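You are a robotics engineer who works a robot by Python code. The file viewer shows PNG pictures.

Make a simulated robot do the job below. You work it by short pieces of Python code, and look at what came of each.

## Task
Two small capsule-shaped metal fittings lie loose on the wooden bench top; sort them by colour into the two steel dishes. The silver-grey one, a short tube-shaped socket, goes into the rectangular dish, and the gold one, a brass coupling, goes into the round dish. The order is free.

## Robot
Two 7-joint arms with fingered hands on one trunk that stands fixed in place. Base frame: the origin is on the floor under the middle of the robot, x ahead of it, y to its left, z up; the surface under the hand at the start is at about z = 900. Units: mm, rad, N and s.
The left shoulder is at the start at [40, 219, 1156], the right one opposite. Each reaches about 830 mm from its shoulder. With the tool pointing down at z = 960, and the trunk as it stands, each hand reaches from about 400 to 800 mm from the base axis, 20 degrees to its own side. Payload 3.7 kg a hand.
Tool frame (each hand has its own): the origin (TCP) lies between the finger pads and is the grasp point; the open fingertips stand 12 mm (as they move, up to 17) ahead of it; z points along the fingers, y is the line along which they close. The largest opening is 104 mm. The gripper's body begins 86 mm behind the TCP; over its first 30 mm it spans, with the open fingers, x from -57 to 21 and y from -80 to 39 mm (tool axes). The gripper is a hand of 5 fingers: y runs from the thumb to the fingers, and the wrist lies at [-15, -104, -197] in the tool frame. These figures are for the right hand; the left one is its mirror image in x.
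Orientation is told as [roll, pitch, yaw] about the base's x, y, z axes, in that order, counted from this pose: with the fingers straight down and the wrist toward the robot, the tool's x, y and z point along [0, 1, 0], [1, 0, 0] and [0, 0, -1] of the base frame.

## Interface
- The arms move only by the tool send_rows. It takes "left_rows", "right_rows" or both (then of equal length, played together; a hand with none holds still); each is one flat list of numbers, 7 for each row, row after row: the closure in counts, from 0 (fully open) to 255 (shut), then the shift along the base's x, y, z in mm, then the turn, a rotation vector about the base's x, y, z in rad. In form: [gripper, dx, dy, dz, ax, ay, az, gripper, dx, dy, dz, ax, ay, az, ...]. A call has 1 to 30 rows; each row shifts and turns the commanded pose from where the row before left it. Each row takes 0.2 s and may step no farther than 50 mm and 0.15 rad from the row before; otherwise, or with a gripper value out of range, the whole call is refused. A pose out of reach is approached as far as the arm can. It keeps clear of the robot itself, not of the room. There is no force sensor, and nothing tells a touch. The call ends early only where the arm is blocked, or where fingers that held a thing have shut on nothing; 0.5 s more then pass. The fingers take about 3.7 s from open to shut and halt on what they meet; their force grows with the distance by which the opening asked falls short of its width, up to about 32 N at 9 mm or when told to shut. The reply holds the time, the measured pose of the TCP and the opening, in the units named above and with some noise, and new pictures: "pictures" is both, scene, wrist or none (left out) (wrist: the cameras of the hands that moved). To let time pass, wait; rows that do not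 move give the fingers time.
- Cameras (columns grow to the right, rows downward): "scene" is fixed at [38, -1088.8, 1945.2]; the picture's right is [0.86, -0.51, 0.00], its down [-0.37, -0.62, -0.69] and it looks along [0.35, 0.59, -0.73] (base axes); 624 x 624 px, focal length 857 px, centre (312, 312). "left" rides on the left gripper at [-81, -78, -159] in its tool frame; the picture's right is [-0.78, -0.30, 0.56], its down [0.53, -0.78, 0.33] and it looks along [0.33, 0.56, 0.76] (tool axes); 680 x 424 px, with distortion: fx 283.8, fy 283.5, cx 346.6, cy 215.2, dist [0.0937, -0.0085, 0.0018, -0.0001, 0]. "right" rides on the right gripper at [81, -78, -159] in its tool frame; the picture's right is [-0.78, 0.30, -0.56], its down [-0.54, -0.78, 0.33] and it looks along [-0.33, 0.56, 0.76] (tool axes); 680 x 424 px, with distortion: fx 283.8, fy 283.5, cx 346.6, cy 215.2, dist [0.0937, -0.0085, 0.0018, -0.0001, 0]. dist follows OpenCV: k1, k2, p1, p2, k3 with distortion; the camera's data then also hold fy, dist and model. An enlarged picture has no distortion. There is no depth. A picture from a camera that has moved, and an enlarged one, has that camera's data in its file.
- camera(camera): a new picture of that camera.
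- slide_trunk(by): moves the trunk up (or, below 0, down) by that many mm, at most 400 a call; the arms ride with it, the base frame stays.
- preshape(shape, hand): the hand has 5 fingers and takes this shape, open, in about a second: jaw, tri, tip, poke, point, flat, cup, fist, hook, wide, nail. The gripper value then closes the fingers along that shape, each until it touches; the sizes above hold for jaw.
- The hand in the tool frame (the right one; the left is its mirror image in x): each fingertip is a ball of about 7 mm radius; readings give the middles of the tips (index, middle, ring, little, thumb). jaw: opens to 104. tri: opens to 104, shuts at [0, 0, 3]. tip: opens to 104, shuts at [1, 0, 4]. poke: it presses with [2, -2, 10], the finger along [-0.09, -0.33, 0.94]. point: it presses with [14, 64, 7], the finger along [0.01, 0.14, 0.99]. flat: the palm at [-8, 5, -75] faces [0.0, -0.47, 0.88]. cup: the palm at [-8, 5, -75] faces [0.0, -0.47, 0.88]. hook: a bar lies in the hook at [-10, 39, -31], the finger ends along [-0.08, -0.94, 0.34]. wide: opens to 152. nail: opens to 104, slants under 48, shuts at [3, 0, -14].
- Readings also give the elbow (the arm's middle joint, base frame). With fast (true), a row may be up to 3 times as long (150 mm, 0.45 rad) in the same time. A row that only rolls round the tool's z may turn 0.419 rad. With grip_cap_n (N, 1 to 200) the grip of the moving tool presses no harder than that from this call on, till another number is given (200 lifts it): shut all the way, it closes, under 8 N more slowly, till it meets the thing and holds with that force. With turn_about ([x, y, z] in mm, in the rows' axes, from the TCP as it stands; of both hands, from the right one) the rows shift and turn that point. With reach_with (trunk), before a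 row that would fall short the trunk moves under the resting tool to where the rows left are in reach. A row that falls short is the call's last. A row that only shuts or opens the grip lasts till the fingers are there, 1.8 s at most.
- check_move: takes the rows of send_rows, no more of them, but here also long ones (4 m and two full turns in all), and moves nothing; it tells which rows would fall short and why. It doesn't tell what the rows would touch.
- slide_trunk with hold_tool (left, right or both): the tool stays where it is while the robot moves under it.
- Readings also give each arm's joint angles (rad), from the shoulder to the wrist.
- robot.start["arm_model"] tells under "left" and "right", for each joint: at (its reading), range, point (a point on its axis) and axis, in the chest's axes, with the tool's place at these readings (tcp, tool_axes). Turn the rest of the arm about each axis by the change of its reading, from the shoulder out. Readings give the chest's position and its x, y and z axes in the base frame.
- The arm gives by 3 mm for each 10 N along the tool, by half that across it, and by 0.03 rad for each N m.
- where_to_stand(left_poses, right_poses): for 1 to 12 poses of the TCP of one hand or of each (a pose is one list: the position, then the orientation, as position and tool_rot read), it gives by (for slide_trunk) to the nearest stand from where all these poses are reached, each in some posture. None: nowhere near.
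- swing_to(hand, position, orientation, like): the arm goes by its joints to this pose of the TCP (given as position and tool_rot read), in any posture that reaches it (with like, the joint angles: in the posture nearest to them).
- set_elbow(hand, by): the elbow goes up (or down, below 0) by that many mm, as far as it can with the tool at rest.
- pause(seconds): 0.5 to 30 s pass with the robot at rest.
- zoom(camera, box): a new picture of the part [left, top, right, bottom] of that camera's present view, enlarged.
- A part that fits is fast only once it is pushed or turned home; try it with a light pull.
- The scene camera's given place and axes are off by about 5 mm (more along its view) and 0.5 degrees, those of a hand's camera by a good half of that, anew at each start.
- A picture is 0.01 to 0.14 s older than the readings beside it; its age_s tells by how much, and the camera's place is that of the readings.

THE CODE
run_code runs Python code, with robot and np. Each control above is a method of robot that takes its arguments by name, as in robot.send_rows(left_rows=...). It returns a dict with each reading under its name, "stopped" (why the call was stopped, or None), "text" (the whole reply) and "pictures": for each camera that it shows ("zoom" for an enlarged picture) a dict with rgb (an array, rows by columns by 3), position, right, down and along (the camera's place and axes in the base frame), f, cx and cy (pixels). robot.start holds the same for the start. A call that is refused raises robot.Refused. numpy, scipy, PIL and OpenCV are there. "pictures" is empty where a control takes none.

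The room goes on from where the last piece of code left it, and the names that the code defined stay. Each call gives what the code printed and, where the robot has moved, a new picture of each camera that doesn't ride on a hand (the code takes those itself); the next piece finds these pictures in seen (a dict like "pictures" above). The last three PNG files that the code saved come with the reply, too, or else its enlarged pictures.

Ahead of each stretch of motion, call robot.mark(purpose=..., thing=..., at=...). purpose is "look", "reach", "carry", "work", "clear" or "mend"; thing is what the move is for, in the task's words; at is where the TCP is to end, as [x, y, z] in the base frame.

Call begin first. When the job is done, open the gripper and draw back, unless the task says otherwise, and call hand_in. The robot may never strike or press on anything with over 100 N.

Request:
begin()

```text
The code runs in /workdir/runs/start0.
time_s: 0.0
left_position: [357.7, -48.4, 1211.0]
left_tool_rot: [0.004, -0.001, 0.0]
left_width: 103.4
left_shape: jaw
left_fingertips: [[-6.2, 58.3, 3.2], [11.2, 59.5, 4.7], [27.9, 60.1, -0.1], [43.5, 57.2, -19.0], [0.1, -58.7, 1.9]]
left_joint angles: [2.405, 0.201, -1.529, 1.785, 1.768, -1.607, 1.593]
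left_elbow: [249.7, 263.3, 1391.0]
right_position: [312.9, -373.2, 1151.7]
right_tool_rot: [0.0, 0.002, 0.0]
right_width: 103.5
right_shape: jaw
right_fingertips: [[6.6, 58.5, 3.5], [-10.9, 58.6, 3.5], [-27.8, 59.0, -0.6], [-43.0, 57.2, -18.9], [-0.6, -58.3, 2.1]]
right_joint angles: [0.527, 1.445, 0.405, 2.224, 1.644, -1.874, 0.63]
right_elbow: [70.8, -538.1, 1140.8]
trunk travel left (down, up): [-393.0, 78.0]
chest position: [1.0, -1.7, 1155.2]
chest axes: [[1.0, 0.0, -0.0007], [0.0, 1.0, 0.002], [0.0007, -0.002, 1.0]]
at 0 s; pictures: scene
```

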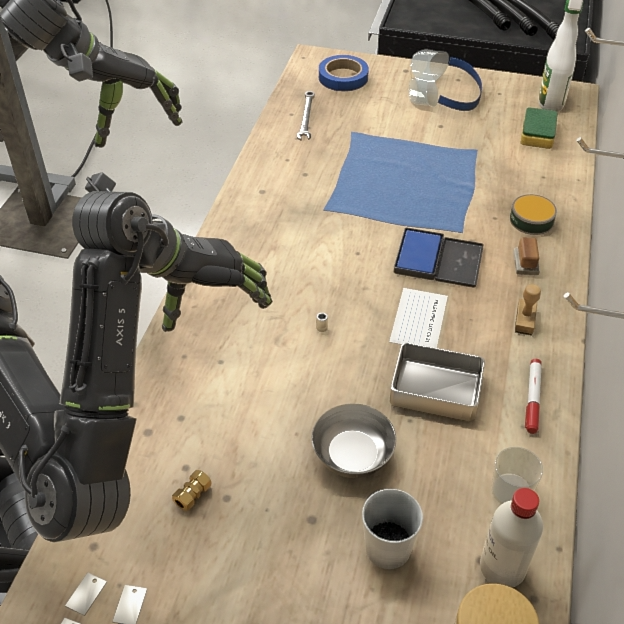

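```python
from PIL import Image
import json
print(robot.start.keys())
sc = robot.start['pictures']['scene']
print({k:v for k,v in sc.items() if k!='rgb'})
print(robot.start['arm_model'])
def save(p,name): Image.fromarray(np.asarray(p['rgb']).astype(np.uint8)).save(name)
z1=robot.zoom(camera='scene',box=[290,290,354,354])['pictures']['zoom']; save(z1,'z1.png')
z2=robot.zoom(camera='scene',box=[150,450,230,530])['pictures']['zoom']; save(z2,'z2.png')
z3=robot.zoom(camera='scene',box=[295,300,505,510])['pictures']['zoom']; save(z3,'z3.png')
print({k:v for k,v in z1.items() if k!='rgb'}, z1['rgb'].shape)
```

```text
dict_keys(['stopped', 'text', 'time_s', 'left_position', 'left_tool_rot', 'left_width', 'left_shape', 'left_fingertips', 'left_joint angles', 'left_elbow', 'right_position', 'right_tool_rot', 'right_width', 'right_shape', 'right_fingertips', 'right_joint angles', 'right_elbow', 'trunk travel left (down, up)', 'chest position', 'chest axes', 'pictures', 'arm_model'])
{'position': array([   38. , -1088.8,  1945.2]), 'right': array([ 0.8612, -0.5083,  0.    ]), 'down': array([-0.3688, -0.6249, -0.6881]), 'along': array([ 0.3498,  0.5926, -0.7256]), 'f': 857.2, 'cx': 312.0, 'cy': 312.0, 'age_s': 0.031}
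{'left': {'at': [2.40506, 0.20001, -1.52961, 1.78582, 1.76819, -1.60692, 1.59383], 'range': [[-1.15192, 2.96706], [-0.40143, 2.56563], [-2.56563, 2.56563], [0.03491, 2.51327], [-2.86234, 2.86234], [-2.00713, 2.00713], [-3.00197, 3.00197]], 'point': [[39.2, 153.0, 0.3], [39.2, 221.5, 0.2], [101.7, 240.5, 69.3], [249.8, 265.4, 234.0], [259.4, 171.5, 250.7], [251.4, -27.4, 254.2], [284.6, -27.5, 210.3]], 'axis': [[0.0, -1.0, 0.002], [-0.7413, 0.0014, 0.6711], [-0.6577, -0.2002, -0.7262], [0.7462, -0.0418, -0.6644], [0.04, 0.999, -0.0179], [-0.7979, 0.0212, -0.6024], [-0.6024, 0.0023, 0.7982]], 'slides': [False, False, False, False, False, False, False], 'tcp': [356.0, -43.0, 57.1], 'tool_axes': [[-0.0001, 1.0, -0.003], [1.0, 0.0001, 0.0008], [0.0008, -0.003, -1.0]]}, 'right': {'at': [0.52709, 1.44461, 0.40527, 2.2232, 1.64393, -1.87379, 0.62919], 'range': [[-1.15192, 2.96706], [-0.40143, 2.56563], [-2.56563, 2.56563], [0.03491, 2.51327], [-2.86234, 2.86234], [-2.00713, 2.00713], [-3.00197, 3.00197]], 'point': [[39.2, -148.3, 0.9], [39.2, -216.8, 1.1], [45.2, -311.2, -9.1], [71.2, -532.5, -16.8], [120.3, -496.0, 56.9], [207.1, -383.6, 196.6], [240.2, -383.8, 152.7]], 'axis': [[0.0, -1.0, 0.002], [-0.8639, -0.001, -0.5037], [0.0634, -0.9923, -0.1068], [-0.7998, -0.1145, 0.5892], [0.4358, 0.5643, 0.7012], [0.4702, -0.807, 0.3572], [0.6025, -0.0022, -0.7981]], 'slides': [False, False, False, False, False, False, False], 'tcp': [311.7, -369.2, -0.6], 'tool_axes': [[-0.0006, 1.0, -0.0032], [1.0, 0.0006, 0.0009], [0.0009, -0.0032, -1.0]]}}
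{'position': array([   38. , -1088.8,  1945.2]), 'right': array([ 0.8612, -0.5083,  0.    ]), 'down': array([-0.3688, -0.6249, -0.6881]), 'along': array([ 0.3498,  0.5926, -0.7256]), 'f': 8357.8, 'cx': 214.5, 'cy': 214.5, 'age_s': 0.031} (624, 624, 3)
at 0 s; pictures: z1.png, z2.png, z3.png
```

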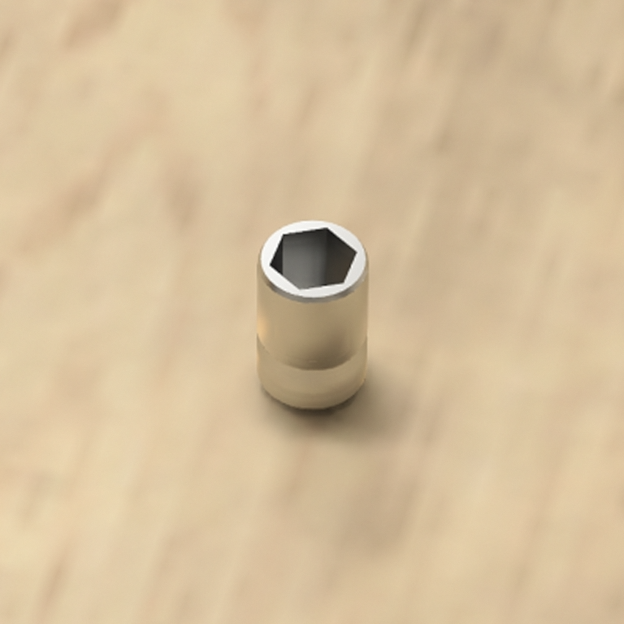

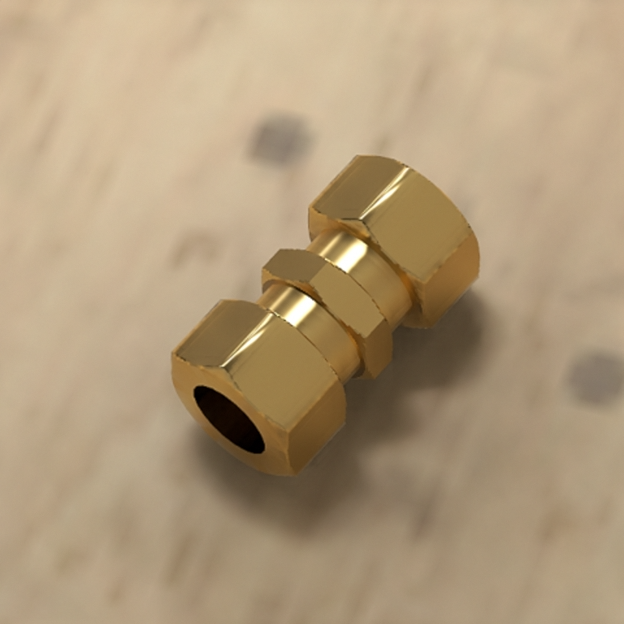

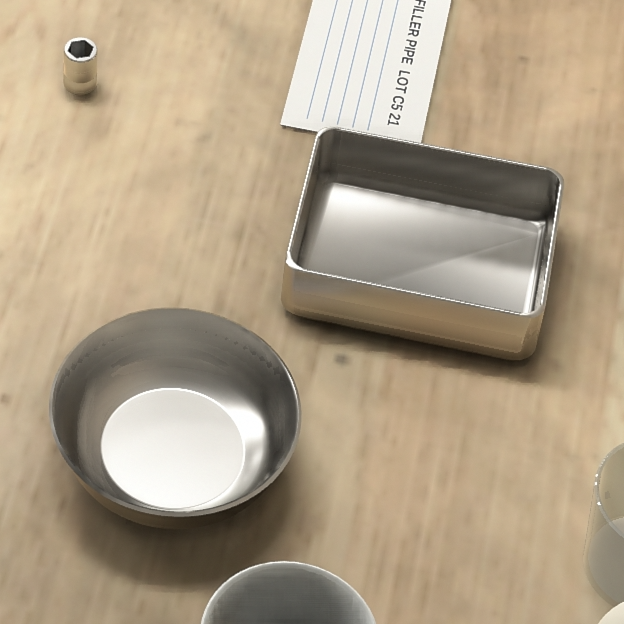

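```python
L=robot.camera(camera='left')['pictures']['left']; R=robot.camera(camera='right')['pictures']['right']
save(L,'L.png'); save(R,'R.png')
print({k:v for k,v in R.items() if k!='rgb'})
print({k:v for k,v in L.items() if k!='rgb'})
def ray(p,u,v):
    import cv2
    if 'dist' in p and p.get('dist') is not None:
        K=np.array([[p['f'],0,p['cx']],[0,p.get('fy',p['f']),p['cy']],[0,0,1.]])
        x,y=cv2.undistortPoints(np.array([[[u,v]]],float),K,np.array(p['dist'],float))[0,0]
    else:
        x=(u-p['cx'])/p['f']; y=(v-p['cy'])/p['f']
    d=np.array(p['along'])+x*np.array(p['right'])+y*np.array(p['down'])
    return np.array(p['position'],float),d/np.linalg.norm(d)
def onz(p,u,v,z):
    o,d=ray(p,u,v); return o+d*(z-o[2])/d[2]
def proj(p,X):
    import cv2
    r=np.array(X,float)-p['position']
    c=np.array([r@p['right'],r@p['down'],r@p['along']])
    if 'dist' in p and p.get('dist') is not None:
        K=np.array([[p['f'],0,p['cx']],[0,p.get('fy',p['f']),p['cy']],[0,0,1.]])
        return cv2.projectPoints(c[None],np.zeros(3),np.zeros(3),K,np.array(p['dist'],float))[0][0,0]
    return np.array([p['cx']+p['f']*c[0]/c[2],p['cy']+p['f']*c[1]/c[2]])
np.set_printoptions(precision=2,suppress=True)
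print('socket top',onz(z1,313,259,926),'bottom',onz(z1,312,372,900))
print('coupling',onz(z2,325,315,912))
print('round bottom',onz(z3,173,449,902))
for uv in [(320,126),(565,172),(540,316),(284,264)]: print(onz(z3,*uv,940))
```

```text
{'position': array([ 235.1, -291.7, 1311.3]), 'right': array([ 0.2975, -0.7764,  0.5556]), 'down': array([-0.7766, -0.5353, -0.3321]), 'along': array([ 0.5553, -0.3327, -0.7622]), 'f': 283.8, 'cx': 346.6, 'cy': 215.2, 'fy': 283.5, 'dist': array([ 0.0937, -0.0085,  0.0018, -0.0001,  0.    ]), 'model': 'radial', 'age_s': 0.046}
{'position': array([ 278.4, -128.9, 1371.6]), 'right': array([-0.2967, -0.776 , -0.5566]), 'down': array([-0.7771,  0.5349, -0.3317]), 'along': array([ 0.5551,  0.3342, -0.7617]), 'f': 283.8, 'cx': 346.6, 'cy': 215.2, 'fy': 283.5, 'dist': array([ 0.0937, -0.0085,  0.0018, -0.0001,  0.    ]), 'model': 'radial', 'age_s': 0.04}
socket top [ 538.31 -273.62  926.  ] bottom [ 537.41 -275.23  900.  ]
coupling [ 218.96 -453.85  912.  ]
round bottom [ 450.89 -507.23  902.  ]
[ 611.43 -396.33  940.  ]
[ 702.52 -486.95  940.  ]
[ 633.5  -554.23  940.  ]
[ 543.22 -463.17  940.  ]
at 0 s; pictures: L.png, R.png
```

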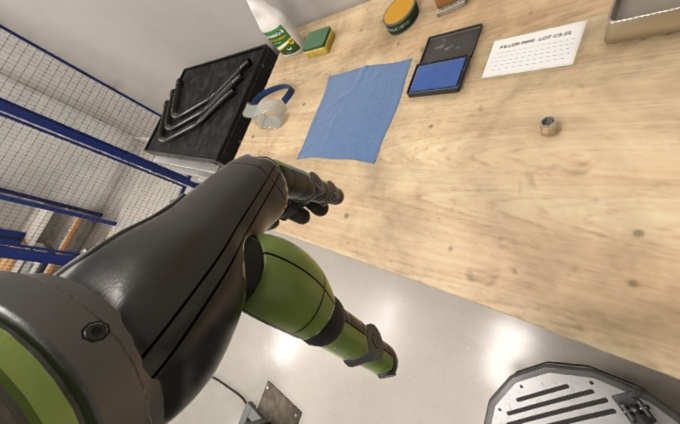

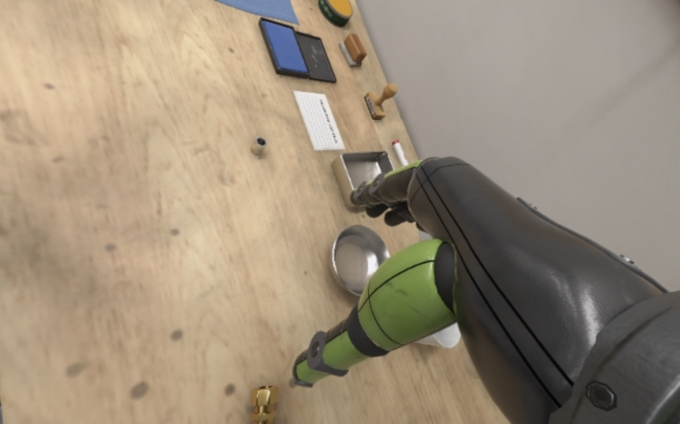

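```python
zr=robot.zoom(camera='right',box=[224,112,294,182])['pictures']['zoom']; save(zr,'zr.png')
zl=robot.zoom(camera='left',box=[514,91,584,161])['pictures']['zoom']; save(zl,'zl.png')
zr2=robot.zoom(camera='right',box=[210,330,320,424])['pictures']['zoom']; save(zr2,'zr2.png')
for p in (zr,zl,zr2): print({k:v for k,v in p.items() if k!='rgb'}, p['rgb'].shape)
```

```text
{'position': array([ 235.1, -291.7, 1311.3]), 'right': array([ 0.3 , -0.78,  0.56]), 'down': array([-0.78, -0.54, -0.33]), 'along': array([ 0.56, -0.33, -0.76]), 'f': 1734.4, 'cx': 866.7, 'cy': 623.4, 'age_s': 0.046} (423, 680, 3)
{'position': array([ 278.4, -128.9, 1371.6]), 'right': array([-0.3 , -0.78, -0.56]), 'down': array([-0.78,  0.53, -0.33]), 'along': array([ 0.56,  0.33, -0.76]), 'f': 1770.6, 'cx': -861.5, 'cy': 745.5, 'age_s': 0.04} (423, 680, 3)
{'position': array([ 235.1, -291.7, 1311.3]), 'right': array([ 0.3 , -0.78,  0.56]), 'down': array([-0.78, -0.54, -0.33]), 'along': array([ 0.56, -0.33, -0.76]), 'f': 1357.9, 'cx': 716.4, 'cy': -530.5, 'age_s': 0.046} (423, 680, 3)
at 0 s; pictures: zr.png, zl.png, zr2.png
```

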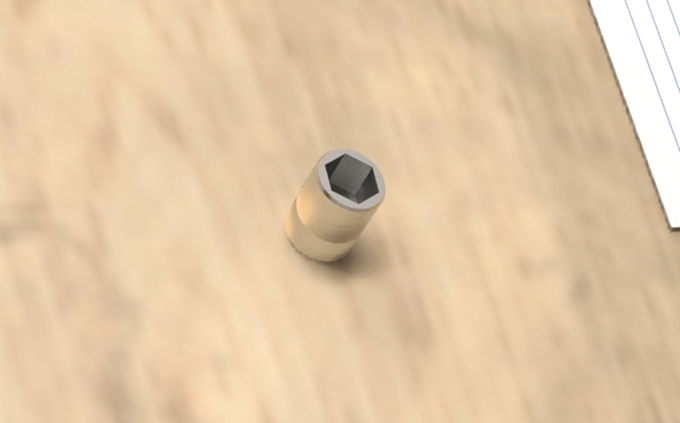

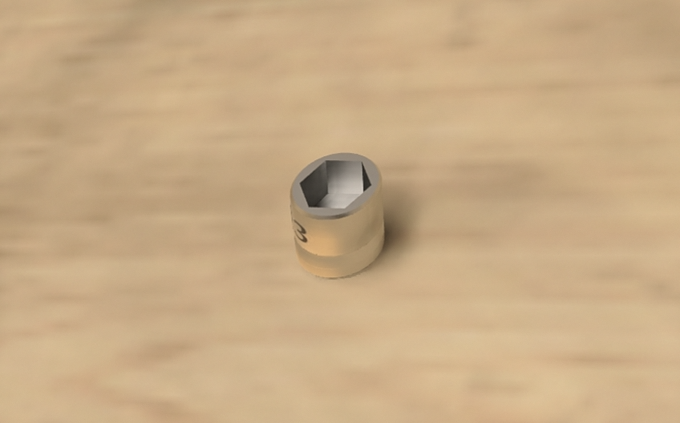

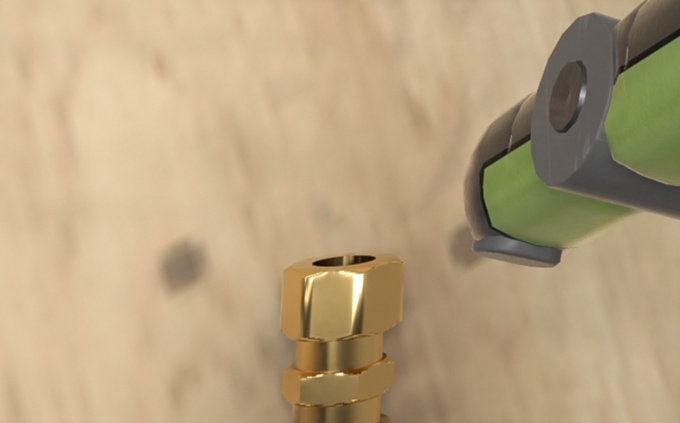

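```python
def tri(obs):
    A=np.zeros((3,3));b=np.zeros(3);rs=[]
    for p,u,v in obs:
        o,d=ray(p,u,v); M=np.eye(3)-np.outer(d,d); A+=M;b+=M@o;rs.append((o,M))
    X=np.linalg.solve(A,b)
    return X,[round(float(np.linalg.norm(M@(X-o))),1) for o,M in rs]
print('socket top all',tri([(z1,313,259),(zr,352,178),(zl,336,184)]))
print('socket top hands',tri([(zr,352,178),(zl,336,184)]))
print('socket top sc+r',tri([(z1,313,259),(zr,352,178)]))
print('socket top sc+l',tri([(z1,313,259),(zl,336,184)]))
print('spot',tri([(z2,280,140),(zr2,183,265)]))
print('card corner',tri([(z3,281,125),(zr,671,228)]))
zr3=robot.zoom(camera='right',box=[280,80,420,220])['pictures']['zoom']; save(zr3,'zr3.png')
zr4=robot.zoom(camera='right',box=[310,210,410,310])['pictures']['zoom']; save(zr4,'zr4.png')
zl3=robot.zoom(camera='left',box=[470,0,680,120])['pictures']['zoom']; save(zl3,'zl3.png')
```

```text
socket top all (array([ 533.42, -279.11,  934.45]), [1.4, 3.2, 2.3])
socket top hands (array([ 524.93, -276.74,  946.38]), [0.8, 0.8])
socket top sc+r (array([ 537.16, -275.86,  929.17]), [0.4, 0.4])
socket top sc+l (array([ 533.1, -281.2,  935.1]), [0.7, 0.7])
spot (array([ 229.26, -410.37,  902.71]), [0.1, 0.1])
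card corner (array([ 615.3 , -358.91,  902.88]), [0.6, 0.6])
at 0 s; pictures: zr3.png, zr4.png, zl3.png
```

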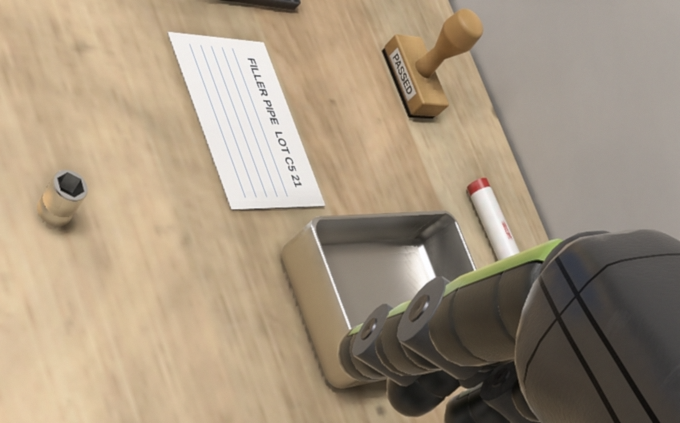

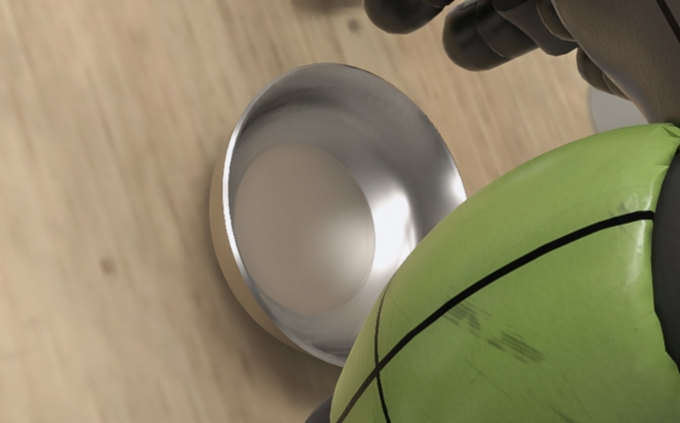

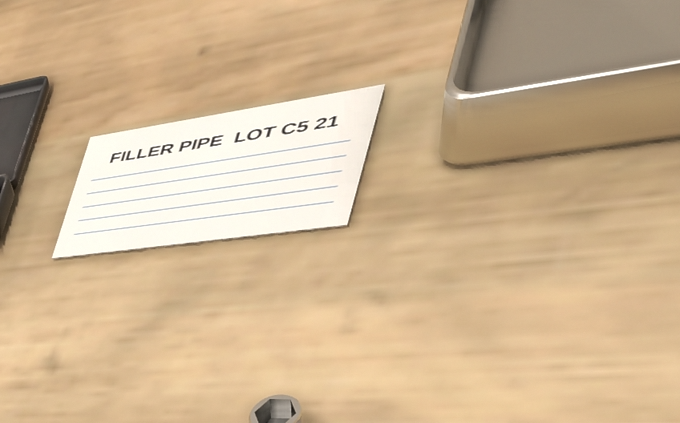

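```python
from scipy.optimize import least_squares
import cv2
from scipy.spatial.transform import Rotation as Rot
print('card',tri([(z3,281,125),(zr3,232,208),(zl3,348,225)]))
print('round bottom',tri([(z3,173,449),(zr4,304,228)]))
print('rect corner',tri([(z3,323,130),(zr3,449,215)]),tri([(z3,289,265),(zr3,309,222)]),tri([(z3,289,265),(zl3,452,94)]))
# rim of round dish
rimS=[(50,410),(170,308),(300,415),(175,516),(85,340),(265,345),(80,479),(270,480)]
rimR=[(330,63),(225,200),(240,122),(280,78),(400,96),(450,160),(250,287),(300,342)]
for z in (935,940,945,950):
    out=[]
    for p,pts in ((z3,rimS),(zr4,rimR)):
        P=np.array([onz(p,u,v,z)[:2] for u,v in pts])
        r=least_squares(lambda q:np.linalg.norm(P-q[:2],axis=1)-q[2],[450,-507,55]); out.append((r.x,np.abs(r.fun).max().round(1)))
    print(z,out)
P=np.array([onz(z3,u,v,903)[:2] for u,v in [(101,450),(245,450),(172,388),(175,510)]]);print(P)
# coupling model
def cmodel(q,zt=901.5):
    x,y,yaw,af,Ln=q
    a=np.array([np.cos(yaw),np.sin(yaw),0]); n=np.array([-a[1],a[0],0]); c=np.array([x,y,zt+af/2])
    Rr=af/np.sqrt(3)
    return {(s,k):c+s*a*Ln/2+Rr*(np.cos(k*np.pi/3)*n+np.sin(k*np.pi/3)*np.array([0,0,1])) for s in(-1,1) for k in range(6)},c,a
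obs=[((-1,1),(172,352)),((-1,2),(224,366)),((-1,3),(288,431)),((-1,4),(292,474))]
print(onz(z2,229,419,914.5), onz(zr2,344,261,914.5))
big=cv2.resize(np.asarray(z2['rgb'])[130:500,140:510],None,fx=2.5,fy=2.5,interpolation=cv2.INTER_CUBIC); Image.fromarray(big).save('big.png')
```

```text
card (array([ 611.32, -361.47,  907.94]), [1.4, 3.9, 3.2])
round bottom (array([ 449.1 , -509.99,  907.09]), [0.2, 0.2])
rect corner (array([ 578.98, -443.98, 1021.2 ]), [13.6, 13.6]) (array([ 599.33, -415.24,  905.03]), [36.7, 36.7]) (array([ 599.82, -425.23,  902.45]), [32.7, 32.7])
935 [(array([ 450.62, -506.65,   59.85]), np.float64(0.9)), (array([ 453.31, -513.41,   59.85]), np.float64(1.1))]
940 [(array([ 448.57, -509.53,   59.55]), np.float64(0.9)), (array([ 450.41, -510.46,   59.06]), np.float64(1.1))]
945 [(array([ 446.53, -512.41,   59.26]), np.float64(0.9)), (array([ 447.51, -507.52,   58.26]), np.float64(1.0))]
950 [(array([ 444.49, -515.29,   58.96]), np.float64(0.9)), (array([ 444.61, -504.57,   57.47]), np.float64(1.0))]
[[ 419.89 -490.4 ]
 [ 480.47 -526.16]
 [ 469.56 -476.87]
 [ 432.57 -537.76]]
[ 195.11 -465.93  914.5 ] [ 242.63 -446.31  914.5 ]
at 0 s; pictures: big.png
```

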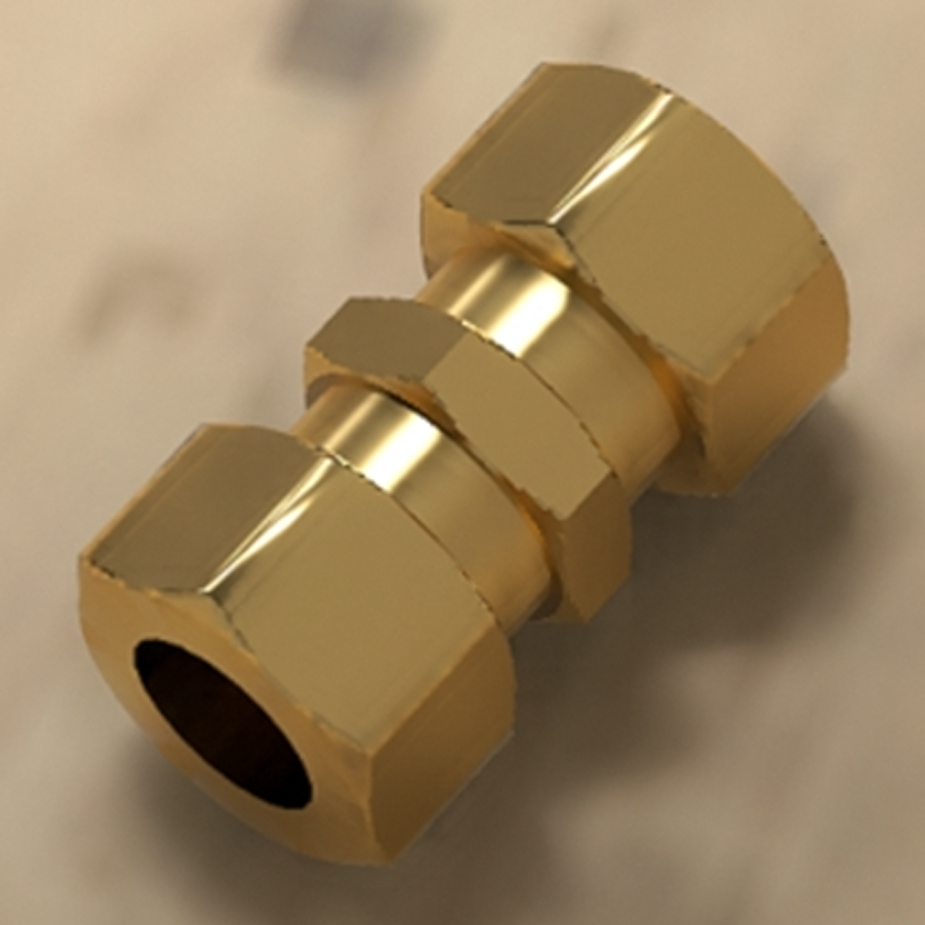

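```python
print('rect',tri([(z3,323,130),(zr3,310,221)]),tri([(z3,561,174),(zr3,449,215)]),tri([(z3,323,130),(zl3,452,94)]))
C=np.array([onz(z3,*uv,944) for uv in [(323,130),(561,174),(536,312),(289,263)]]);print(C,C.mean(0),[np.linalg.norm(C[i]-C[(i+1)%4]).round(1) for i in range(4)], np.degrees(np.arctan2(*(C[1]-C[0])[[1,0]])))
def b2z(u,v): return (140+u/2.5,130+v/2.5)
def cpt(q,s,k):
    x,y,z,yaw,Rr,Ln,ro,Li=q
    a=np.array([np.cos(yaw),np.sin(yaw),0]); n=np.array([-a[1],a[0],0]); c=np.array([x,y,z])
    t={-2:-Ln/2,-1:-Li/2,1:Li/2,2:Ln/2}[s]
    if k is None: return c+a*(t+np.sign(t)*1)
    return c+a*t+Rr*(np.cos(k*np.pi/3+ro)*n+np.sin(k*np.pi/3+ro)*np.array([0,0,1]))
obs=[(-2,1,(82,560)),(-2,2,(210,594)),(-2,3,(371,754)),(-2,4,(390,861)),(-1,1,(203,425)),(-1,2,(330,459)),(-1,3,(494,617)),(-1,4,(513,725)),
     (1,1,(424,192)),(1,2,(550,223)),(1,3,(711,379)),(1,4,(727,490)),(2,1,(545,63)),(2,2,(670,94)),(2,3,(830,253)),(2,4,(847,365)),(-2,None,(223,724))]
def res(q):
    r=[proj(z2,cpt(q,s,k))-np.array(b2z(*uv)) for s,k,uv in obs]
    r.append(3*(proj(zr2,cpt(q,2,None))-np.array([344,261])))
    return np.concatenate(r)
r=least_squares(res,[219,-455,914,0.4,14,52,0,22]); print(r.x,np.degrees(r.x[[3,6]]),np.abs(r.fun).max())
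# socket size
o=np.linalg.norm(np.array([537,-276,920])-z1['position']); print('dia',112/z1['f']*o)
print(proj(z1,[537.2,-275.9,929.2]),proj(z1,[537.2,-275.9,903]),proj(zr,[537.2,-275.9,903]))
```

```text
rect (array([ 612.9 , -397.87,  938.75]), [0.9, 0.9]) (array([ 700.91, -486.18,  939.36]), [0.5, 0.5]) (array([ 607.79, -403.19,  945.19]), [0.4, 0.4])
[[ 608.91 -402.18  944.  ]
 [ 697.25 -489.37  944.  ]
 [ 630.96 -553.41  944.  ]
 [ 543.72 -466.41  944.  ]] [ 620.21 -477.84  944.  ] [np.float64(124.1), np.float64(92.2), np.float64(123.2), np.float64(91.5)] -44.623374184917935
[ 218.71 -456.29  915.91    0.42   15.31   49.88   -0.53   23.46] [ 24.1 -30.3] 2.849433802122064
dia 18.764171533424808
[314.74 256.62] [313.39 362.72] [320.27 229.91]
at 0 s; pictures: none, as the robot has not moved
```

```python
print('cup',onz(sc,392,514,1000),onz(sc,390,549,901),'bottle',onz(sc,505,565,901),'glass',onz(sc,515,490,901))
d=np.radians
poses=[[219,-456,920,0,0,d(-66)],[219,-456,1000,0,0,d(-66)],[449,-510,1000,0,0,d(-45)],[449,-510,925,0,0,d(-45)],[537,-276,920,0,0,d(-30)],[537,-276,990,0,0,d(-30)],[621,-477,925,0,0,d(-45)],[621,-477,1000,0,0,d(-45)]]
print(robot.where_to_stand(right_poses=[[float(x) for x in p] for p in poses])['text'])
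rows=[];prev=np.array([312.9,-373.2,1151.7,0,0,0])
for i in [1,0,1,2,3,2,5,4,5,7,6,7]:
    p=np.array(poses[i]); rows+= [0]+list(map(float,p-prev)); prev=p
print(robot.check_move(right_rows=rows)['text'])
robot.mark(purpose='reach',thing='gold brass coupling',at=[219,-456,921])
r=robot.preshape(shape='tri',hand='right'); print(r['text'])
R=robot.camera(camera='right')['pictures']['right']; save(R,'R.png')
zz=robot.zoom(camera='scene',box=[130,190,300,360])['pictures']['zoom']; save(zz,'zz.png')
```

```text
cup [ 403.48 -665.15 1000.  ] [ 409.91 -662.87  901.  ] bottle [ 526.94 -758.55  901.  ] glass [ 611.71 -677.05  901.  ]
by: None
right hand would fall short: row 1, 2, 3 (row 1: joint 4, 6 at its end (1 is at the shoulder); short by 91.0 mm and 0.541 rad; another posture of the arm reaches the last pose; with reach_with the robot looks for a place from which the rows are in reach)
right fingertips at the last pose, as now bent (base frame): [[666.0, -513.0, 999.0], [655.0, -526.0, 998.0], [643.0, -538.0, 1002.0], [631.0, -547.0, 1021.0], [579.0, -435.0, 1000.0]]
time_s: 0.9
left_position: [357.5, -48.4, 1211.2]
left_tool_rot: [0.004, 0.001, 0.0]
left_width: 103.4
left_shape: jaw
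left_fingertips: [[-6.2, 58.3, 3.2], [11.2, 59.5, 4.7], [27.9, 60.1, -0.1], [43.5, 57.2, -19.0], [0.1, -58.7, 1.9]]
left_joint angles: [2.405, 0.199, -1.529, 1.784, 1.77, -1.609, 1.593]
left_elbow: [251.3, 264.0, 1391.0]
right_position: [313.2, -373.1, 1151.4]
right_tool_rot: [0.002, 0.003, 0.0]
right_width: 102.0
right_shape: tri
right_fingertips: [[9.0, 57.9, 2.9], [-9.4, 59.0, 4.2], [-25.0, -7.4, -52.7], [-37.4, -8.4, -55.0], [-0.6, -58.3, 2.1]]
right_joint angles: [0.527, 1.443, 0.405, 2.224, 1.644, -1.873, 0.63]
right_elbow: [71.4, -534.8, 1137.0]
trunk travel left (down, up): [-393.0, 78.0]
chest position: [1.0, -1.8, 1155.2]
chest axes: [[1.0, 0.0, -0.0007], [0.0, 1.0, 0.002], [0.0007, -0.002, 1.0]]
at 1 s; pictures: scene, R.png, zz.png
```

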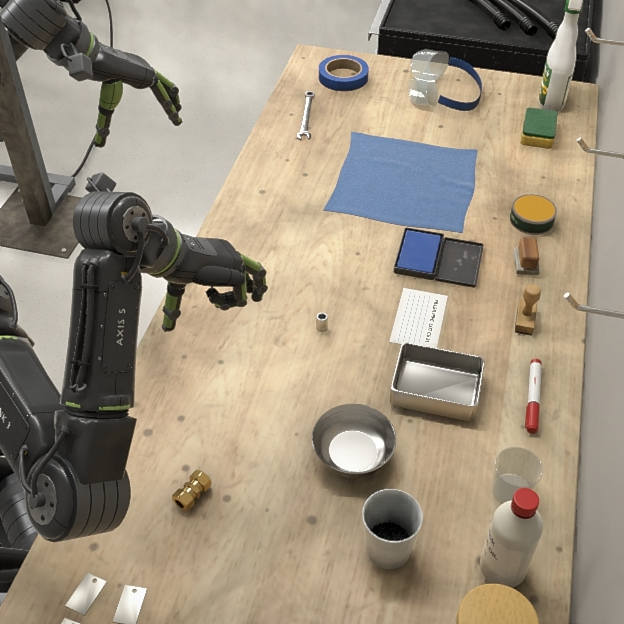

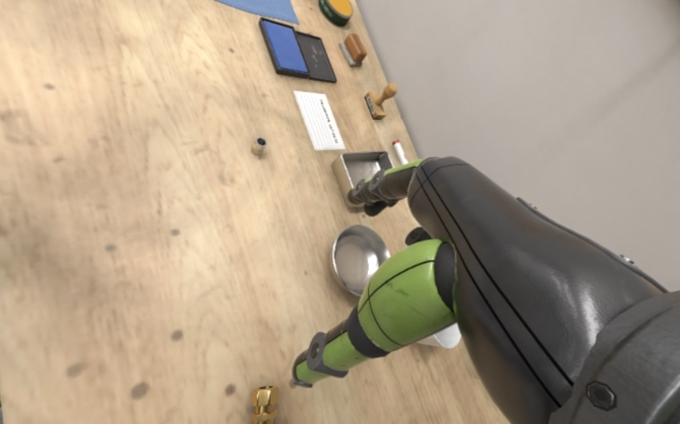

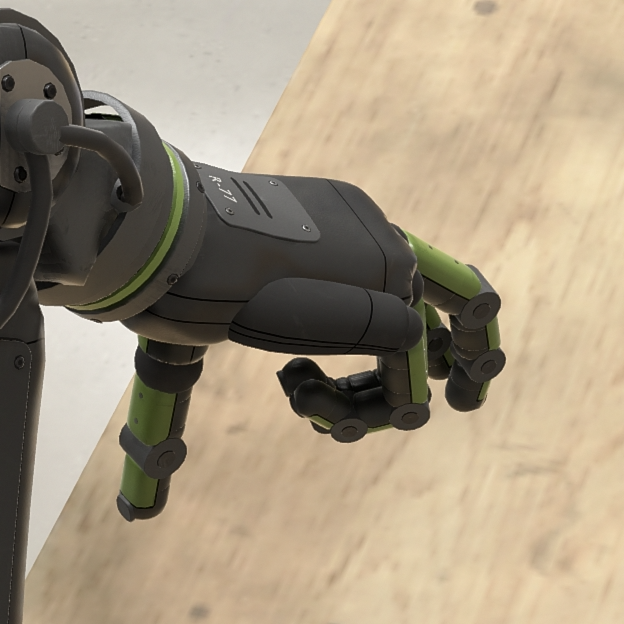

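```python
AM=robot.start['arm_model']['right']
q0=np.array(AM['at']); rng=np.array(AM['range']); PT=np.array(AM['point']); AX=np.array(AM['axis']); AX/=np.linalg.norm(AX,axis=1)[:,None]
chest=np.array(robot.start['chest position']); CA=np.array(robot.start['chest axes']).T
R0=np.array([[0,1,0],[1,0,0],[0,0,-1.]]).T
def fk(q,dz=0):
    Rm=np.eye(3); t=np.zeros(3); pts=[]
    for i in range(7):
        pts.append(Rm@PT[i]+t)
        Ri=Rot.from_rotvec(AX[i]*(q[i]-q0[i])).as_matrix()
        t=t+Rm@(PT[i]-Ri@PT[i]); Rm=Rm@Ri
    c=chest+[0,0,dz]
    return CA@(Rm@np.array(AM['tcp'])+t)+c, CA@Rm@np.array(AM['tool_axes']).T, np.array(pts)@CA.T+c
print(fk(q0))
def ori(yaw,lx=0,ly=0):
    # lx: wrist leans toward tool +x ; ly: wrist leans toward tool +y (fingers)
    return Rot.from_euler('z',yaw,degrees=True)*Rot.from_euler('y',ly,degrees=True)*Rot.from_euler('x',-lx,degrees=True)
def ik(P,O,qi,dz=0,w=0.0):
    Rt=O.as_matrix()@R0
    def f(q):
        p,Rm,_=fk(q,dz)
        return np.concatenate([(p-P),300*Rot.from_matrix(Rm@Rt.T).as_rotvec(),0.3*(q-qi)])
    r=least_squares(f,np.clip(qi,rng[:,0]+0.04,rng[:,1]-0.04),bounds=(rng[:,0]+0.03,rng[:,1]-0.03),max_nfev=60)
    return r.x,np.linalg.norm(r.fun[:6])
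cur=r
def pose(r): return np.array(r['right_position']),Rot.from_euler('xyz',r['right_tool_rot'])
def chk(wps):
    p,o=pose(cur); rows=[]
    for P,O in wps:
        rows+=[0]+list(map(float,np.array(P)-p))+list(map(float,(O*o.inv()).as_rotvec())); p,o=np.array(P,float),O
    return robot.check_move(right_rows=rows)['text'].split('\n')[0]
for yaw,lx,ly in [(-66,0,0),(-66,0,15),(-66,0,25),(-66,20,0),(-66,-20,0),(-66,20,15),(-66,-20,15),(-50,0,0),(-50,0,15),(24,0,0),(114,0,0),(114,0,-15)]:
    O=ori(yaw,lx,ly)
    print(yaw,lx,ly,chk([([219,-456,990],O),([219,-456,920],O)]))
    for dz in (0,70):
        q,e=ik(np.array([219,-456,920.]),O,q0,dz); print('   ',dz,q,round(e,1),fk(q,dz)[2][3])
```

```text
(array([ 312.7 , -370.9 , 1153.64]), array([[-0.,  1.,  0.],
       [ 1.,  0., -0.],
       [-0.,  0., -1.]]), array([[  40.2 , -150.  , 1155.78],
       [  40.2 , -218.5 , 1155.84],
       [  46.19, -312.88, 1145.45],
       [  72.19, -534.17, 1137.29],
       [ 121.34, -497.81, 1211.02],
       [ 208.24, -385.69, 1350.89],
       [ 241.31, -385.81, 1306.96]]))
-66 0 0 right hand would fall short: row 1, 2 (row 1: joint 4, 6 at its end (1 is at the shoulder); short by 100.0 mm and 0.559 rad; the last pose is in reach with the trunk moved by -200.0 mm; with reach_with the robot looks for a place from which the rows are in reach)
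    0 [ 1.48  2.01 -1.68  2.48  0.85 -1.5   1.7 ] 34.3 [ -76.16 -514.18 1163.83]
    70 [ 0.59  1.89 -1.35  2.48  0.5  -1.25  2.23] 14.1 [  -2.47 -525.42 1296.52]
-66 0 15 every row is in reach
    0 [ 0.7   2.16 -1.11  2.45  1.19 -1.07  1.75] 0.0 [ -57.42 -492.1  1284.8 ]
    70 [ 0.52  2.01 -1.21  2.39  0.89 -0.97  1.99] 0.0 [ -12.65 -513.48 1331.7 ]
-66 0 25 every row is in reach
    0 [ 0.65  2.16 -1.07  2.31  1.48 -1.01  1.52] 0.0 [ -49.65 -491.84 1290.84]
    70 [ 0.45  2.03 -1.14  2.27  1.23 -0.84  1.71] 0.0 [  -6.79 -510.56 1342.05]
-66 20 0 right hand would fall short: row 1, 2 (row 1: joint 1, 4, 6 at its end (1 is at the shoulder); short by 86.0 mm and 0.506 rad; the last pose is in reach with the trunk moved by 50.0 mm; with reach_with the robot looks for a place from which the rows are in reach)
    0 [ 0.76  1.73 -1.04  2.48  0.95 -1.86  1.84] 8.9 [  25.04 -534.47 1186.64]
    70 [-0.06  1.69 -0.55  2.44  0.76 -1.7   2.05] 0.0 [  58.9  -534.66 1252.43]
-66 -20 0 right hand would fall short: row 1, 2 (row 1: joint 4, 6 at its end (1 is at the shoulder); short by 103.0 mm and 0.611 rad; the last pose is in reach with the trunk moved by -200.0 mm; with reach_with the robot looks for a place from which the rows are in reach)
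    0 [-0.06  0.2   1.22  2.48  0.49 -1.98  0.42] 36.2 [  28.85 -300.86  849.07]
    70 [-0.22 -0.08  1.14  2.48  0.4  -1.61  0.35] 10.8 [ -19.71 -209.78  913.83]
-66 20 15 right hand would fall short: row 1, 2 (row 1: joint 1, 6 at its end (1 is at the shoulder); short by 76.0 mm and 0.454 rad; another posture of the arm reaches the last pose; with reach_with the robot looks for a place from which the rows are in reach)
    0 [ 0.38  1.94 -0.7   2.37  1.27 -1.49  1.68] 0.0 [  16.74 -518.82 1257.18]
    70 [-0.6   1.11  0.45  2.31  0.75 -1.98  1.37] 0.0 [ -20.23 -506.5  1105.76]
-66 -20 15 every row is in reach
    0 [-0.41  0.47  1.15  2.48  0.85 -1.98  0.98] 0.0 [ -62.33 -378.81  901.27]
    70 [-0.49  0.28  1.02  2.4   0.68 -1.73  0.85] 0.0 [ -90.92 -323.74  956.12]
-50 0 0 right hand would fall short: row 1, 2 (row 1: joint 4, 6 at its end (1 is at the shoulder); short by 87.0 mm and 0.384 rad; the last pose is in reach with the trunk moved by -200.0 mm; with reach_with the robot looks for a place from which the rows are in reach)
    0 [-0.32  0.51  0.95  2.48  0.55 -1.98  0.52] 32.0 [ -32.29 -388.66  897.37]
    70 [ 0.42  2.02 -1.33  2.48  0.27 -0.95  2.18] 12.0 [  -4.38 -512.82 1337.21]
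-50 0 15 every row is in reach
    0 [-0.57  0.79  0.99  2.44  0.92 -1.98  0.88] 0.0 [ -64.63 -454.77  970.91]
    70 [ 0.56  2.05 -1.28  2.38  0.85 -0.82  1.72] 0.0 [ -23.11 -509.18 1337.69]
24 0 0 every row is in reach
    0 [-0.36  0.55  1.2   2.21  1.39 -1.92 -0.6 ] 0.0 [ -44.29 -400.17  909.11]
    70 [-0.5   0.45  1.08  2.15  1.3  -1.68 -0.77] 0.0 [ -86.15 -370.98  977.24]
114 0 0 every row is in reach
    0 [-0.69  1.2   0.84  1.83  1.96 -1.98 -1.82] 0.0 [ -13.25 -519.71 1069.65]
    70 [-0.48  1.05  0.59  1.77  1.74 -1.98 -1.92] 0.0 [ -13.26 -499.89 1088.08]
114 0 -15 right hand would fall short: row 1 (row 1: joint 1, 6 at its end (1 is at the shoulder); short by 5.0 mm and 0.052 rad; another posture of the arm reaches the last pose; with reach_with the robot looks for a place from which the rows are in reach)
    0 [-0.73  1.32  0.71  1.6   2.2  -1.98 -1.96] 0.0 [   7.48 -529.11 1096.97]
    70 [-0.41  1.19  0.37  1.51  2.   -1.98 -2.04] 0.0 [  12.2  -515.32 1115.7 ]
at 1 s; pictures: scene
```

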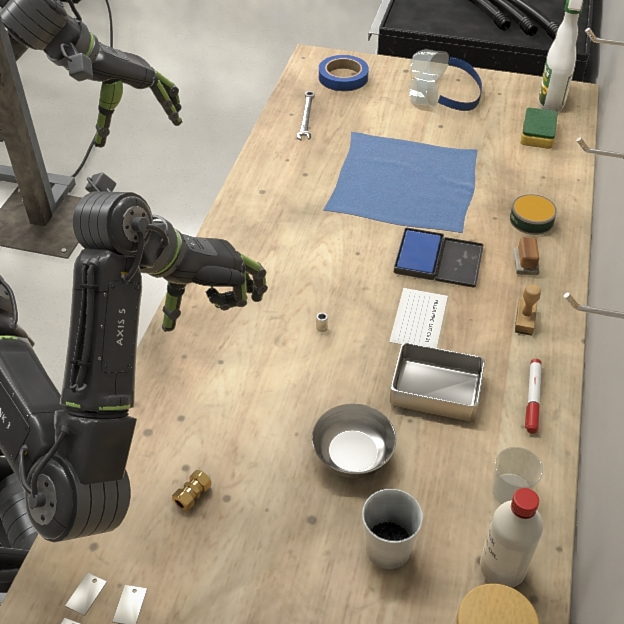

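```python
from scipy.interpolate import CubicSpline, PchipInterpolator
print('table edge',onz(sc,297,45,901),onz(sc,200,228,901),onz(sc,10,580,901))
def mkrows(seq,start=None):
    p,o=start if start else cmd
    rows=[]
    for P,O,g in seq:
        rows+=[int(round(g))]+list(map(float,np.array(P)-p))+list(map(float,(O*o.inv()).as_rotvec())); p,o=np.array(P,float),O
    a=np.array(rows).reshape(-1,7)
    print('rows',len(a),'max step',np.linalg.norm(a[:,1:4],axis=1).max().round(1),np.linalg.norm(a[:,4:],axis=1).max().round(3))
    return rows
def ease(n,a=0.3):
    t=(np.arange(n)+0.5)/n; v=np.minimum(1,np.minimum(t,1-t)/a); v=np.sin(v*np.pi/2); return np.cumsum(v)/v.sum()
def bez(cp,s):
    cp=[np.array(c,float) for c in cp]
    while len(cp)>1: cp=[a+(b-a)*s for a,b in zip(cp[:-1],cp[1:])]
    return cp[0]
def curve(cps,O1,g0,g1,n,start=None,rot=(0,1),gr=(0,1)):
    p,o=start if start else cmd
    ss=np.linspace(0,1,300); pts=np.array([bez([p]+list(cps),s) for s in ss])
    al=np.r_[0,np.cumsum(np.linalg.norm(np.diff(pts,axis=0),axis=1))]; al/=al[-1]
    rv=(O1*o.inv()).as_rotvec(); seq=[]
    for i,s in enumerate(ease(n)):
        P=np.array([np.interp(s,al,pts[:,k]) for k in range(3)])
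        fr=np.clip((s-rot[0])/(rot[1]-rot[0]),0,1); fg=np.clip(((i+1)/n-gr[0])/(gr[1]-gr[0]),0,1)
        seq.append((P,Rot.from_rotvec(rv*fr)*o,g0+(g1-g0)*fg))
    return seq
def show(r):
    print('stopped',r['stopped'])
    for k in ['time_s','right_position','right_tool_rot','right_width','right_fingertips','right_joint angles','right_elbow','chest position']: print(k,r.get(k))
def go(seq,**kw):
    global cmd,cur
    r=robot.send_rows(right_rows=mkrows(seq),**kw); cur=r
    cmd=(np.array(seq[-1][0],float),seq[-1][1]) if not r['stopped'] else pose(r)
    show(r); return r
cmd=(np.array([313.0,-373.15,1151.55]),Rot.identity())
Oc=ori(-66,0,15); Tc=Oc.as_matrix()@R0; print(Tc)
Cc=np.array([218.7,-456.3,915.9])
pre=Cc-Tc[:,2]*65
seq=curve([pre-Tc[:,2]*70,pre],Oc,0,142,12,gr=(0,0.9))
seq2=curve([Cc-Tc[:,2]*9],Oc,142,142,5,start=(pre,Oc))
c=robot.check_move(right_rows=mkrows(seq+seq2)); print(c)
q=q0.copy()
for P,O,g in seq+seq2:
    q,e=ik(P,O,q); print(P,q,round(e,1),fk(q)[2][3])
```

```text
table edge [956.25 537.2  901.  ] [471.78  53.89 901.  ] [ -38.49 -449.11  901.  ]
[[ 0.91  0.39 -0.11]
 [ 0.41 -0.88  0.24]
 [ 0.   -0.26 -0.97]]
rows 17 max step 24.0 0.125
{'stopped': None, 'text': 'every row is in reach\nright fingertips at the last pose, as now bent (base frame): [[250.0, -505.0, 909.0], [234.0, -513.0, 908.0], [199.0, -474.0, 980.0], [188.0, -478.0, 982.0], [196.0, -405.0, 940.0]]', 'every row is in reach': '', 'right fingertips at the last pose, as now bent (base frame)': [[250.0, -505.0, 909.0], [234.0, -513.0, 908.0], [199.0, -474.0, 980.0], [188.0, -478.0, 982.0], [196.0, -405.0, 940.0]], 'pictures': {}}
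[ 310.63 -376.55 1148.42] [ 0.51  1.4   0.44  2.23  1.61 -1.93  0.64] 0.0 [  78.47 -532.43 1124.25]
[ 303.98 -386.01 1139.51] [ 0.38  1.37  0.57  2.25  1.58 -1.98  0.68] 0.0 [  75.53 -531.43 1112.92]
[ 294.36 -399.52 1126.18] [ 0.05  1.37  0.88  2.27  1.55 -1.98  0.73] 0.0 [  55.15 -532.31 1107.75]
[ 283.64 -414.23 1110.6 ] [-0.28  1.34  1.15  2.29  1.52 -1.98  0.79] 0.0 [  33.23 -531.65 1101.96]
[ 273.06 -428.3  1094.31] [-0.5   1.3   1.33  2.31  1.48 -1.98  0.85] 0.0 [  12.72 -529.46 1096.16]
[ 262.72 -441.49 1077.15] [-0.65  1.25  1.42  2.33  1.43 -1.98  0.91] 0.0 [  -6.09 -526.04 1090.32]
[ 252.74 -453.45 1058.92] [-0.75  1.2   1.46  2.34  1.38 -1.98  0.98] 0.0 [ -22.92 -521.69 1084.39]
[ 243.32 -463.61 1039.36] [-0.81  1.16  1.45  2.35  1.33 -1.98  1.05] 0.0 [ -37.49 -516.77 1078.32]
[ 234.91 -470.95 1018.19] [-0.85  1.11  1.41  2.36  1.27 -1.98  1.13] 0.0 [ -49.35 -511.76 1072.24]
[ 228.95 -473.73  998.  ] [-0.87  1.08  1.36  2.37  1.22 -1.97  1.23] 0.0 [ -57.53 -508.03 1068.48]
[ 226.19 -472.71  983.73] [-0.89  1.07  1.32  2.38  1.19 -1.97  1.31] 0.0 [ -61.01 -506.53 1067.49]
[ 225.54 -471.67  978.69] [-0.9   1.07  1.3   2.38  1.18 -1.97  1.34] 0.0 [ -61.65 -506.32 1067.53]
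[ 224.81 -470.01  971.92] [-0.9   1.06  1.28  2.39  1.17 -1.95  1.34] 0.0 [ -64.9  -504.61 1065.83]
[ 223.33 -466.7   958.4 ] [-0.92  1.04  1.24  2.41  1.13 -1.91  1.35] 0.0 [ -71.2  -501.24 1062.78]
[ 221.86 -463.39  944.88] [-0.94  1.02  1.2   2.42  1.09 -1.88  1.36] 0.0 [ -77.16 -497.95 1060.22]
[ 220.38 -460.08  931.35] [-0.95  1.    1.16  2.44  1.05 -1.84  1.37] 0.0 [ -82.71 -494.82 1058.11]
[ 219.65 -458.43  924.59] [-0.96  0.99  1.13  2.44  1.03 -1.82  1.38] 0.0 [ -85.31 -493.33 1057.23]
at 1 s; pictures: scene
```

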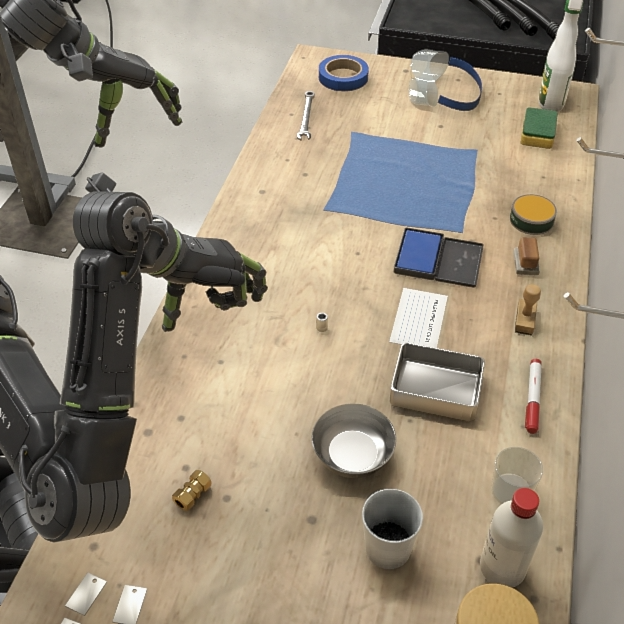

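```python
Or=ori(-45,0,15); Os=ori(-25,0,0); Oq=ori(-45,0,0)
rest=[(Cc-Tc[:,2]*9,Oc),([225,-467,985],Oc),([449,-510,990],Or),([449,-510,930],Or),([449,-510,990],Or),([537,-276,985],Os),([537,-276,922],Os),([537,-276,985],Os),([621,-477,985],Oq),([621,-477,926],Oq),([610,-465,1050],Oq)]
print(robot.check_move(right_rows=mkrows(seq+[(P,O,0) for P,O in rest]))['text'])
q=q0.copy()
for P,O,g in seq+seq2: q,e=ik(P,O,q)
for P,O in rest:
    q,e=ik(np.array(P,float),O,q); print(np.array(P),q,round(e,1),fk(q)[2][3])
# variant: lean comes early
def curve2(cps,y0,y1,l0,l1,g0,g1,n):
    s=curve(cps,Oc,g0,g1,n,gr=(0,0.9)); e=ease(n)
    return [(P,ori(y0+(y1-y0)*a,0,l0+(l1-l0)*min(1,a*2)),g) for (P,_,g),a in zip(s,e)]
seqv=curve2([pre-Tc[:,2]*70,pre],0,-66,0,15,0,142,12)
print(robot.check_move(right_rows=mkrows(seqv+[(P,O,0) for P,O in rest]))['text'])
q=q0.copy()
for P,O,g in seqv+seq2:
    q,e=ik(P,O,q); print(P,q,round(e,1),fk(q)[2][3])
```

```text
rows 23 max step 250.0 0.436
every row is in reach
right fingertips at the last pose, as now bent (base frame): [[657.0, -499.0, 1049.0], [645.0, -513.0, 1048.0], [587.0, -477.0, 1105.0], [577.0, -484.0, 1107.0], [568.0, -423.0, 1050.0]]
[ 219.65 -458.43  924.59] [-0.96  0.99  1.13  2.44  1.03 -1.82  1.38] 0.0 [ -85.31 -493.33 1057.23]
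[ 225 -467  985] [-0.92  1.09  1.34  2.39  1.21 -1.98  1.36] 0.0 [ -59.78 -508.7  1073.39]
[ 449 -510  990] [-1.04  1.77  1.11  1.6   1.35 -1.42  1.01] 0.0 [ 113.09 -526.14 1188.41]
[ 449 -510  930] [-1.12  1.76  1.02  1.62  1.31 -1.26  1.07] 0.0 [ 114.33 -526.64 1179.85]
[ 449 -510  990] [-1.01  1.77  1.08  1.6   1.35 -1.41  1.01] 0.0 [ 112.97 -526.   1189.98]
[ 537 -276  985] [-1.12  2.25  1.07  1.86  1.14 -1.24  1.49] 0.0 [ 237.06 -453.45 1239.94]
[ 537 -276  922] [-1.12  2.33  0.84  1.86  1.05 -1.07  1.67] 0.0 [ 252.61 -438.17 1243.33]
[ 537 -276  985] [-0.99  2.31  0.89  1.86  1.2  -1.15  1.54] 0.0 [ 235.94 -442.43 1267.94]
[ 621 -477  985] [-1.12  2.32  0.81  1.15  1.42 -1.01  1.19] 0.0 [ 250.39 -440.88 1241.83]
[ 621 -477  926] [-1.12  2.43  0.5   1.15  1.56 -0.77  1.3 ] 0.0 [ 270.51 -417.56 1247.28]
[ 610 -465 1050] [-0.87  2.42  0.54  1.2   1.65 -1.    1.15] 0.0 [ 237.64 -420.66 1301.34]
rows 23 max step 250.0 0.436
every row is in reach
right fingertips at the last pose, as now bent (base frame): [[657.0, -499.0, 1049.0], [645.0, -513.0, 1048.0], [587.0, -477.0, 1105.0], [577.0, -484.0, 1107.0], [568.0, -423.0, 1050.0]]
[ 310.63 -376.55 1148.42] [ 0.51  1.41  0.43  2.23  1.62 -1.92  0.64] 0.0 [  76.88 -532.92 1127.46]
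[ 303.98 -386.01 1139.51] [ 0.43  1.39  0.51  2.24  1.59 -1.98  0.68] 0.0 [  75.43 -532.38 1120.45]
[ 294.36 -399.52 1126.18] [ 0.06  1.42  0.83  2.24  1.58 -1.98  0.74] 0.0 [  55.62 -534.21 1122.65]
[ 283.64 -414.23 1110.6 ] [-0.39  1.41  1.2   2.25  1.56 -1.98  0.8 ] 0.0 [  35.09 -534.69 1124.  ]
[ 273.06 -428.3  1094.31] [-0.7   1.38  1.45  2.24  1.54 -1.98  0.87] 0.0 [  16.53 -533.82 1123.85]
[ 262.72 -441.49 1077.15] [-0.88  1.34  1.56  2.23  1.52 -1.98  0.93] 0.0 [  -0.01 -531.94 1121.87]
[ 252.74 -453.45 1058.92] [-0.9   1.27  1.54  2.26  1.46 -1.98  0.99] 0.0 [ -17.31 -527.66 1109.73]
[ 243.32 -463.61 1039.36] [-0.93  1.21  1.52  2.29  1.39 -1.97  1.07] 0.0 [ -33.96 -522.24 1098.82]
[ 234.91 -470.95 1018.19] [-0.95  1.15  1.48  2.32  1.32 -1.95  1.15] 0.0 [ -49.44 -516.21 1089.92]
[ 228.95 -473.73  998.  ] [-0.98  1.11  1.43  2.35  1.26 -1.94  1.25] 0.0 [ -60.95 -511.17 1084.27]
[ 226.19 -472.71  983.73] [-0.99  1.09  1.38  2.37  1.22 -1.92  1.33] 0.0 [ -66.53 -508.63 1082.07]
[ 225.54 -471.67  978.69] [-1.    1.08  1.37  2.38  1.21 -1.92  1.36] 0.0 [ -67.86 -508.04 1081.7 ]
[ 224.81 -470.01  971.92] [-1.01  1.07  1.35  2.39  1.19 -1.9   1.37] 0.0 [ -70.92 -506.56 1080.46]
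[ 223.33 -466.7   958.4 ] [-1.02  1.05  1.31  2.41  1.15 -1.86  1.38] 0.0 [ -76.72 -503.68 1078.32]
[ 221.86 -463.39  944.88] [-1.04  1.04  1.26  2.42  1.12 -1.82  1.39] 0.0 [ -82.08 -500.96 1076.63]
[ 220.38 -460.08  931.35] [-1.05  1.02  1.22  2.44  1.08 -1.79  1.41] 0.0 [ -86.91 -498.45 1075.36]
[ 219.65 -458.43  924.59] [-1.06  1.01  1.19  2.44  1.06 -1.77  1.41] 0.0 [ -89.12 -497.3  1074.88]
at 1 s; pictures: scene
```

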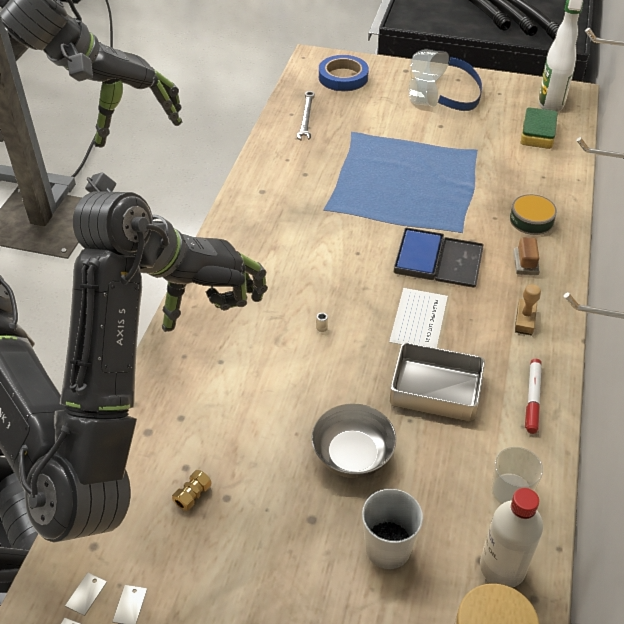

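```python
robot.mark(purpose='reach',thing='gold brass coupling',at=[220,-458,926])
r=go(seq,pictures='wrist')
W1=r['pictures']['right']; save(W1,'W.png')
u,v=proj(W1,Cc); print(u,v)
w1=robot.zoom(camera='right',box=[int(u-90),int(v-70),int(u+90),int(v+60)])['pictures']['zoom']; save(w1,'w1.png')
```

```text
rows 12 max step 24.0 0.125
stopped None
time_s 3.8
right_position [224.8, -471.8, 979.5]
right_tool_rot [0.001, 0.261, -1.151]
right_width 43.2
right_fingertips [[8.4, 27.0, 3.9], [-9.2, 28.0, 3.8], [-24.8, -7.1, -55.8], [-36.4, -8.6, -62.1], [-0.5, -28.7, 3.8]]
right_joint angles [-0.827, 1.068, 1.264, 2.388, 1.175, -2.009, 1.333]
right_elbow [-55.7, -504.3, 1060.1]
chest position [0.1, -2.2, 1155.4]
300.91553856056476 280.99857697704647
at 4 s; pictures: scene, W.png, w1.png
```

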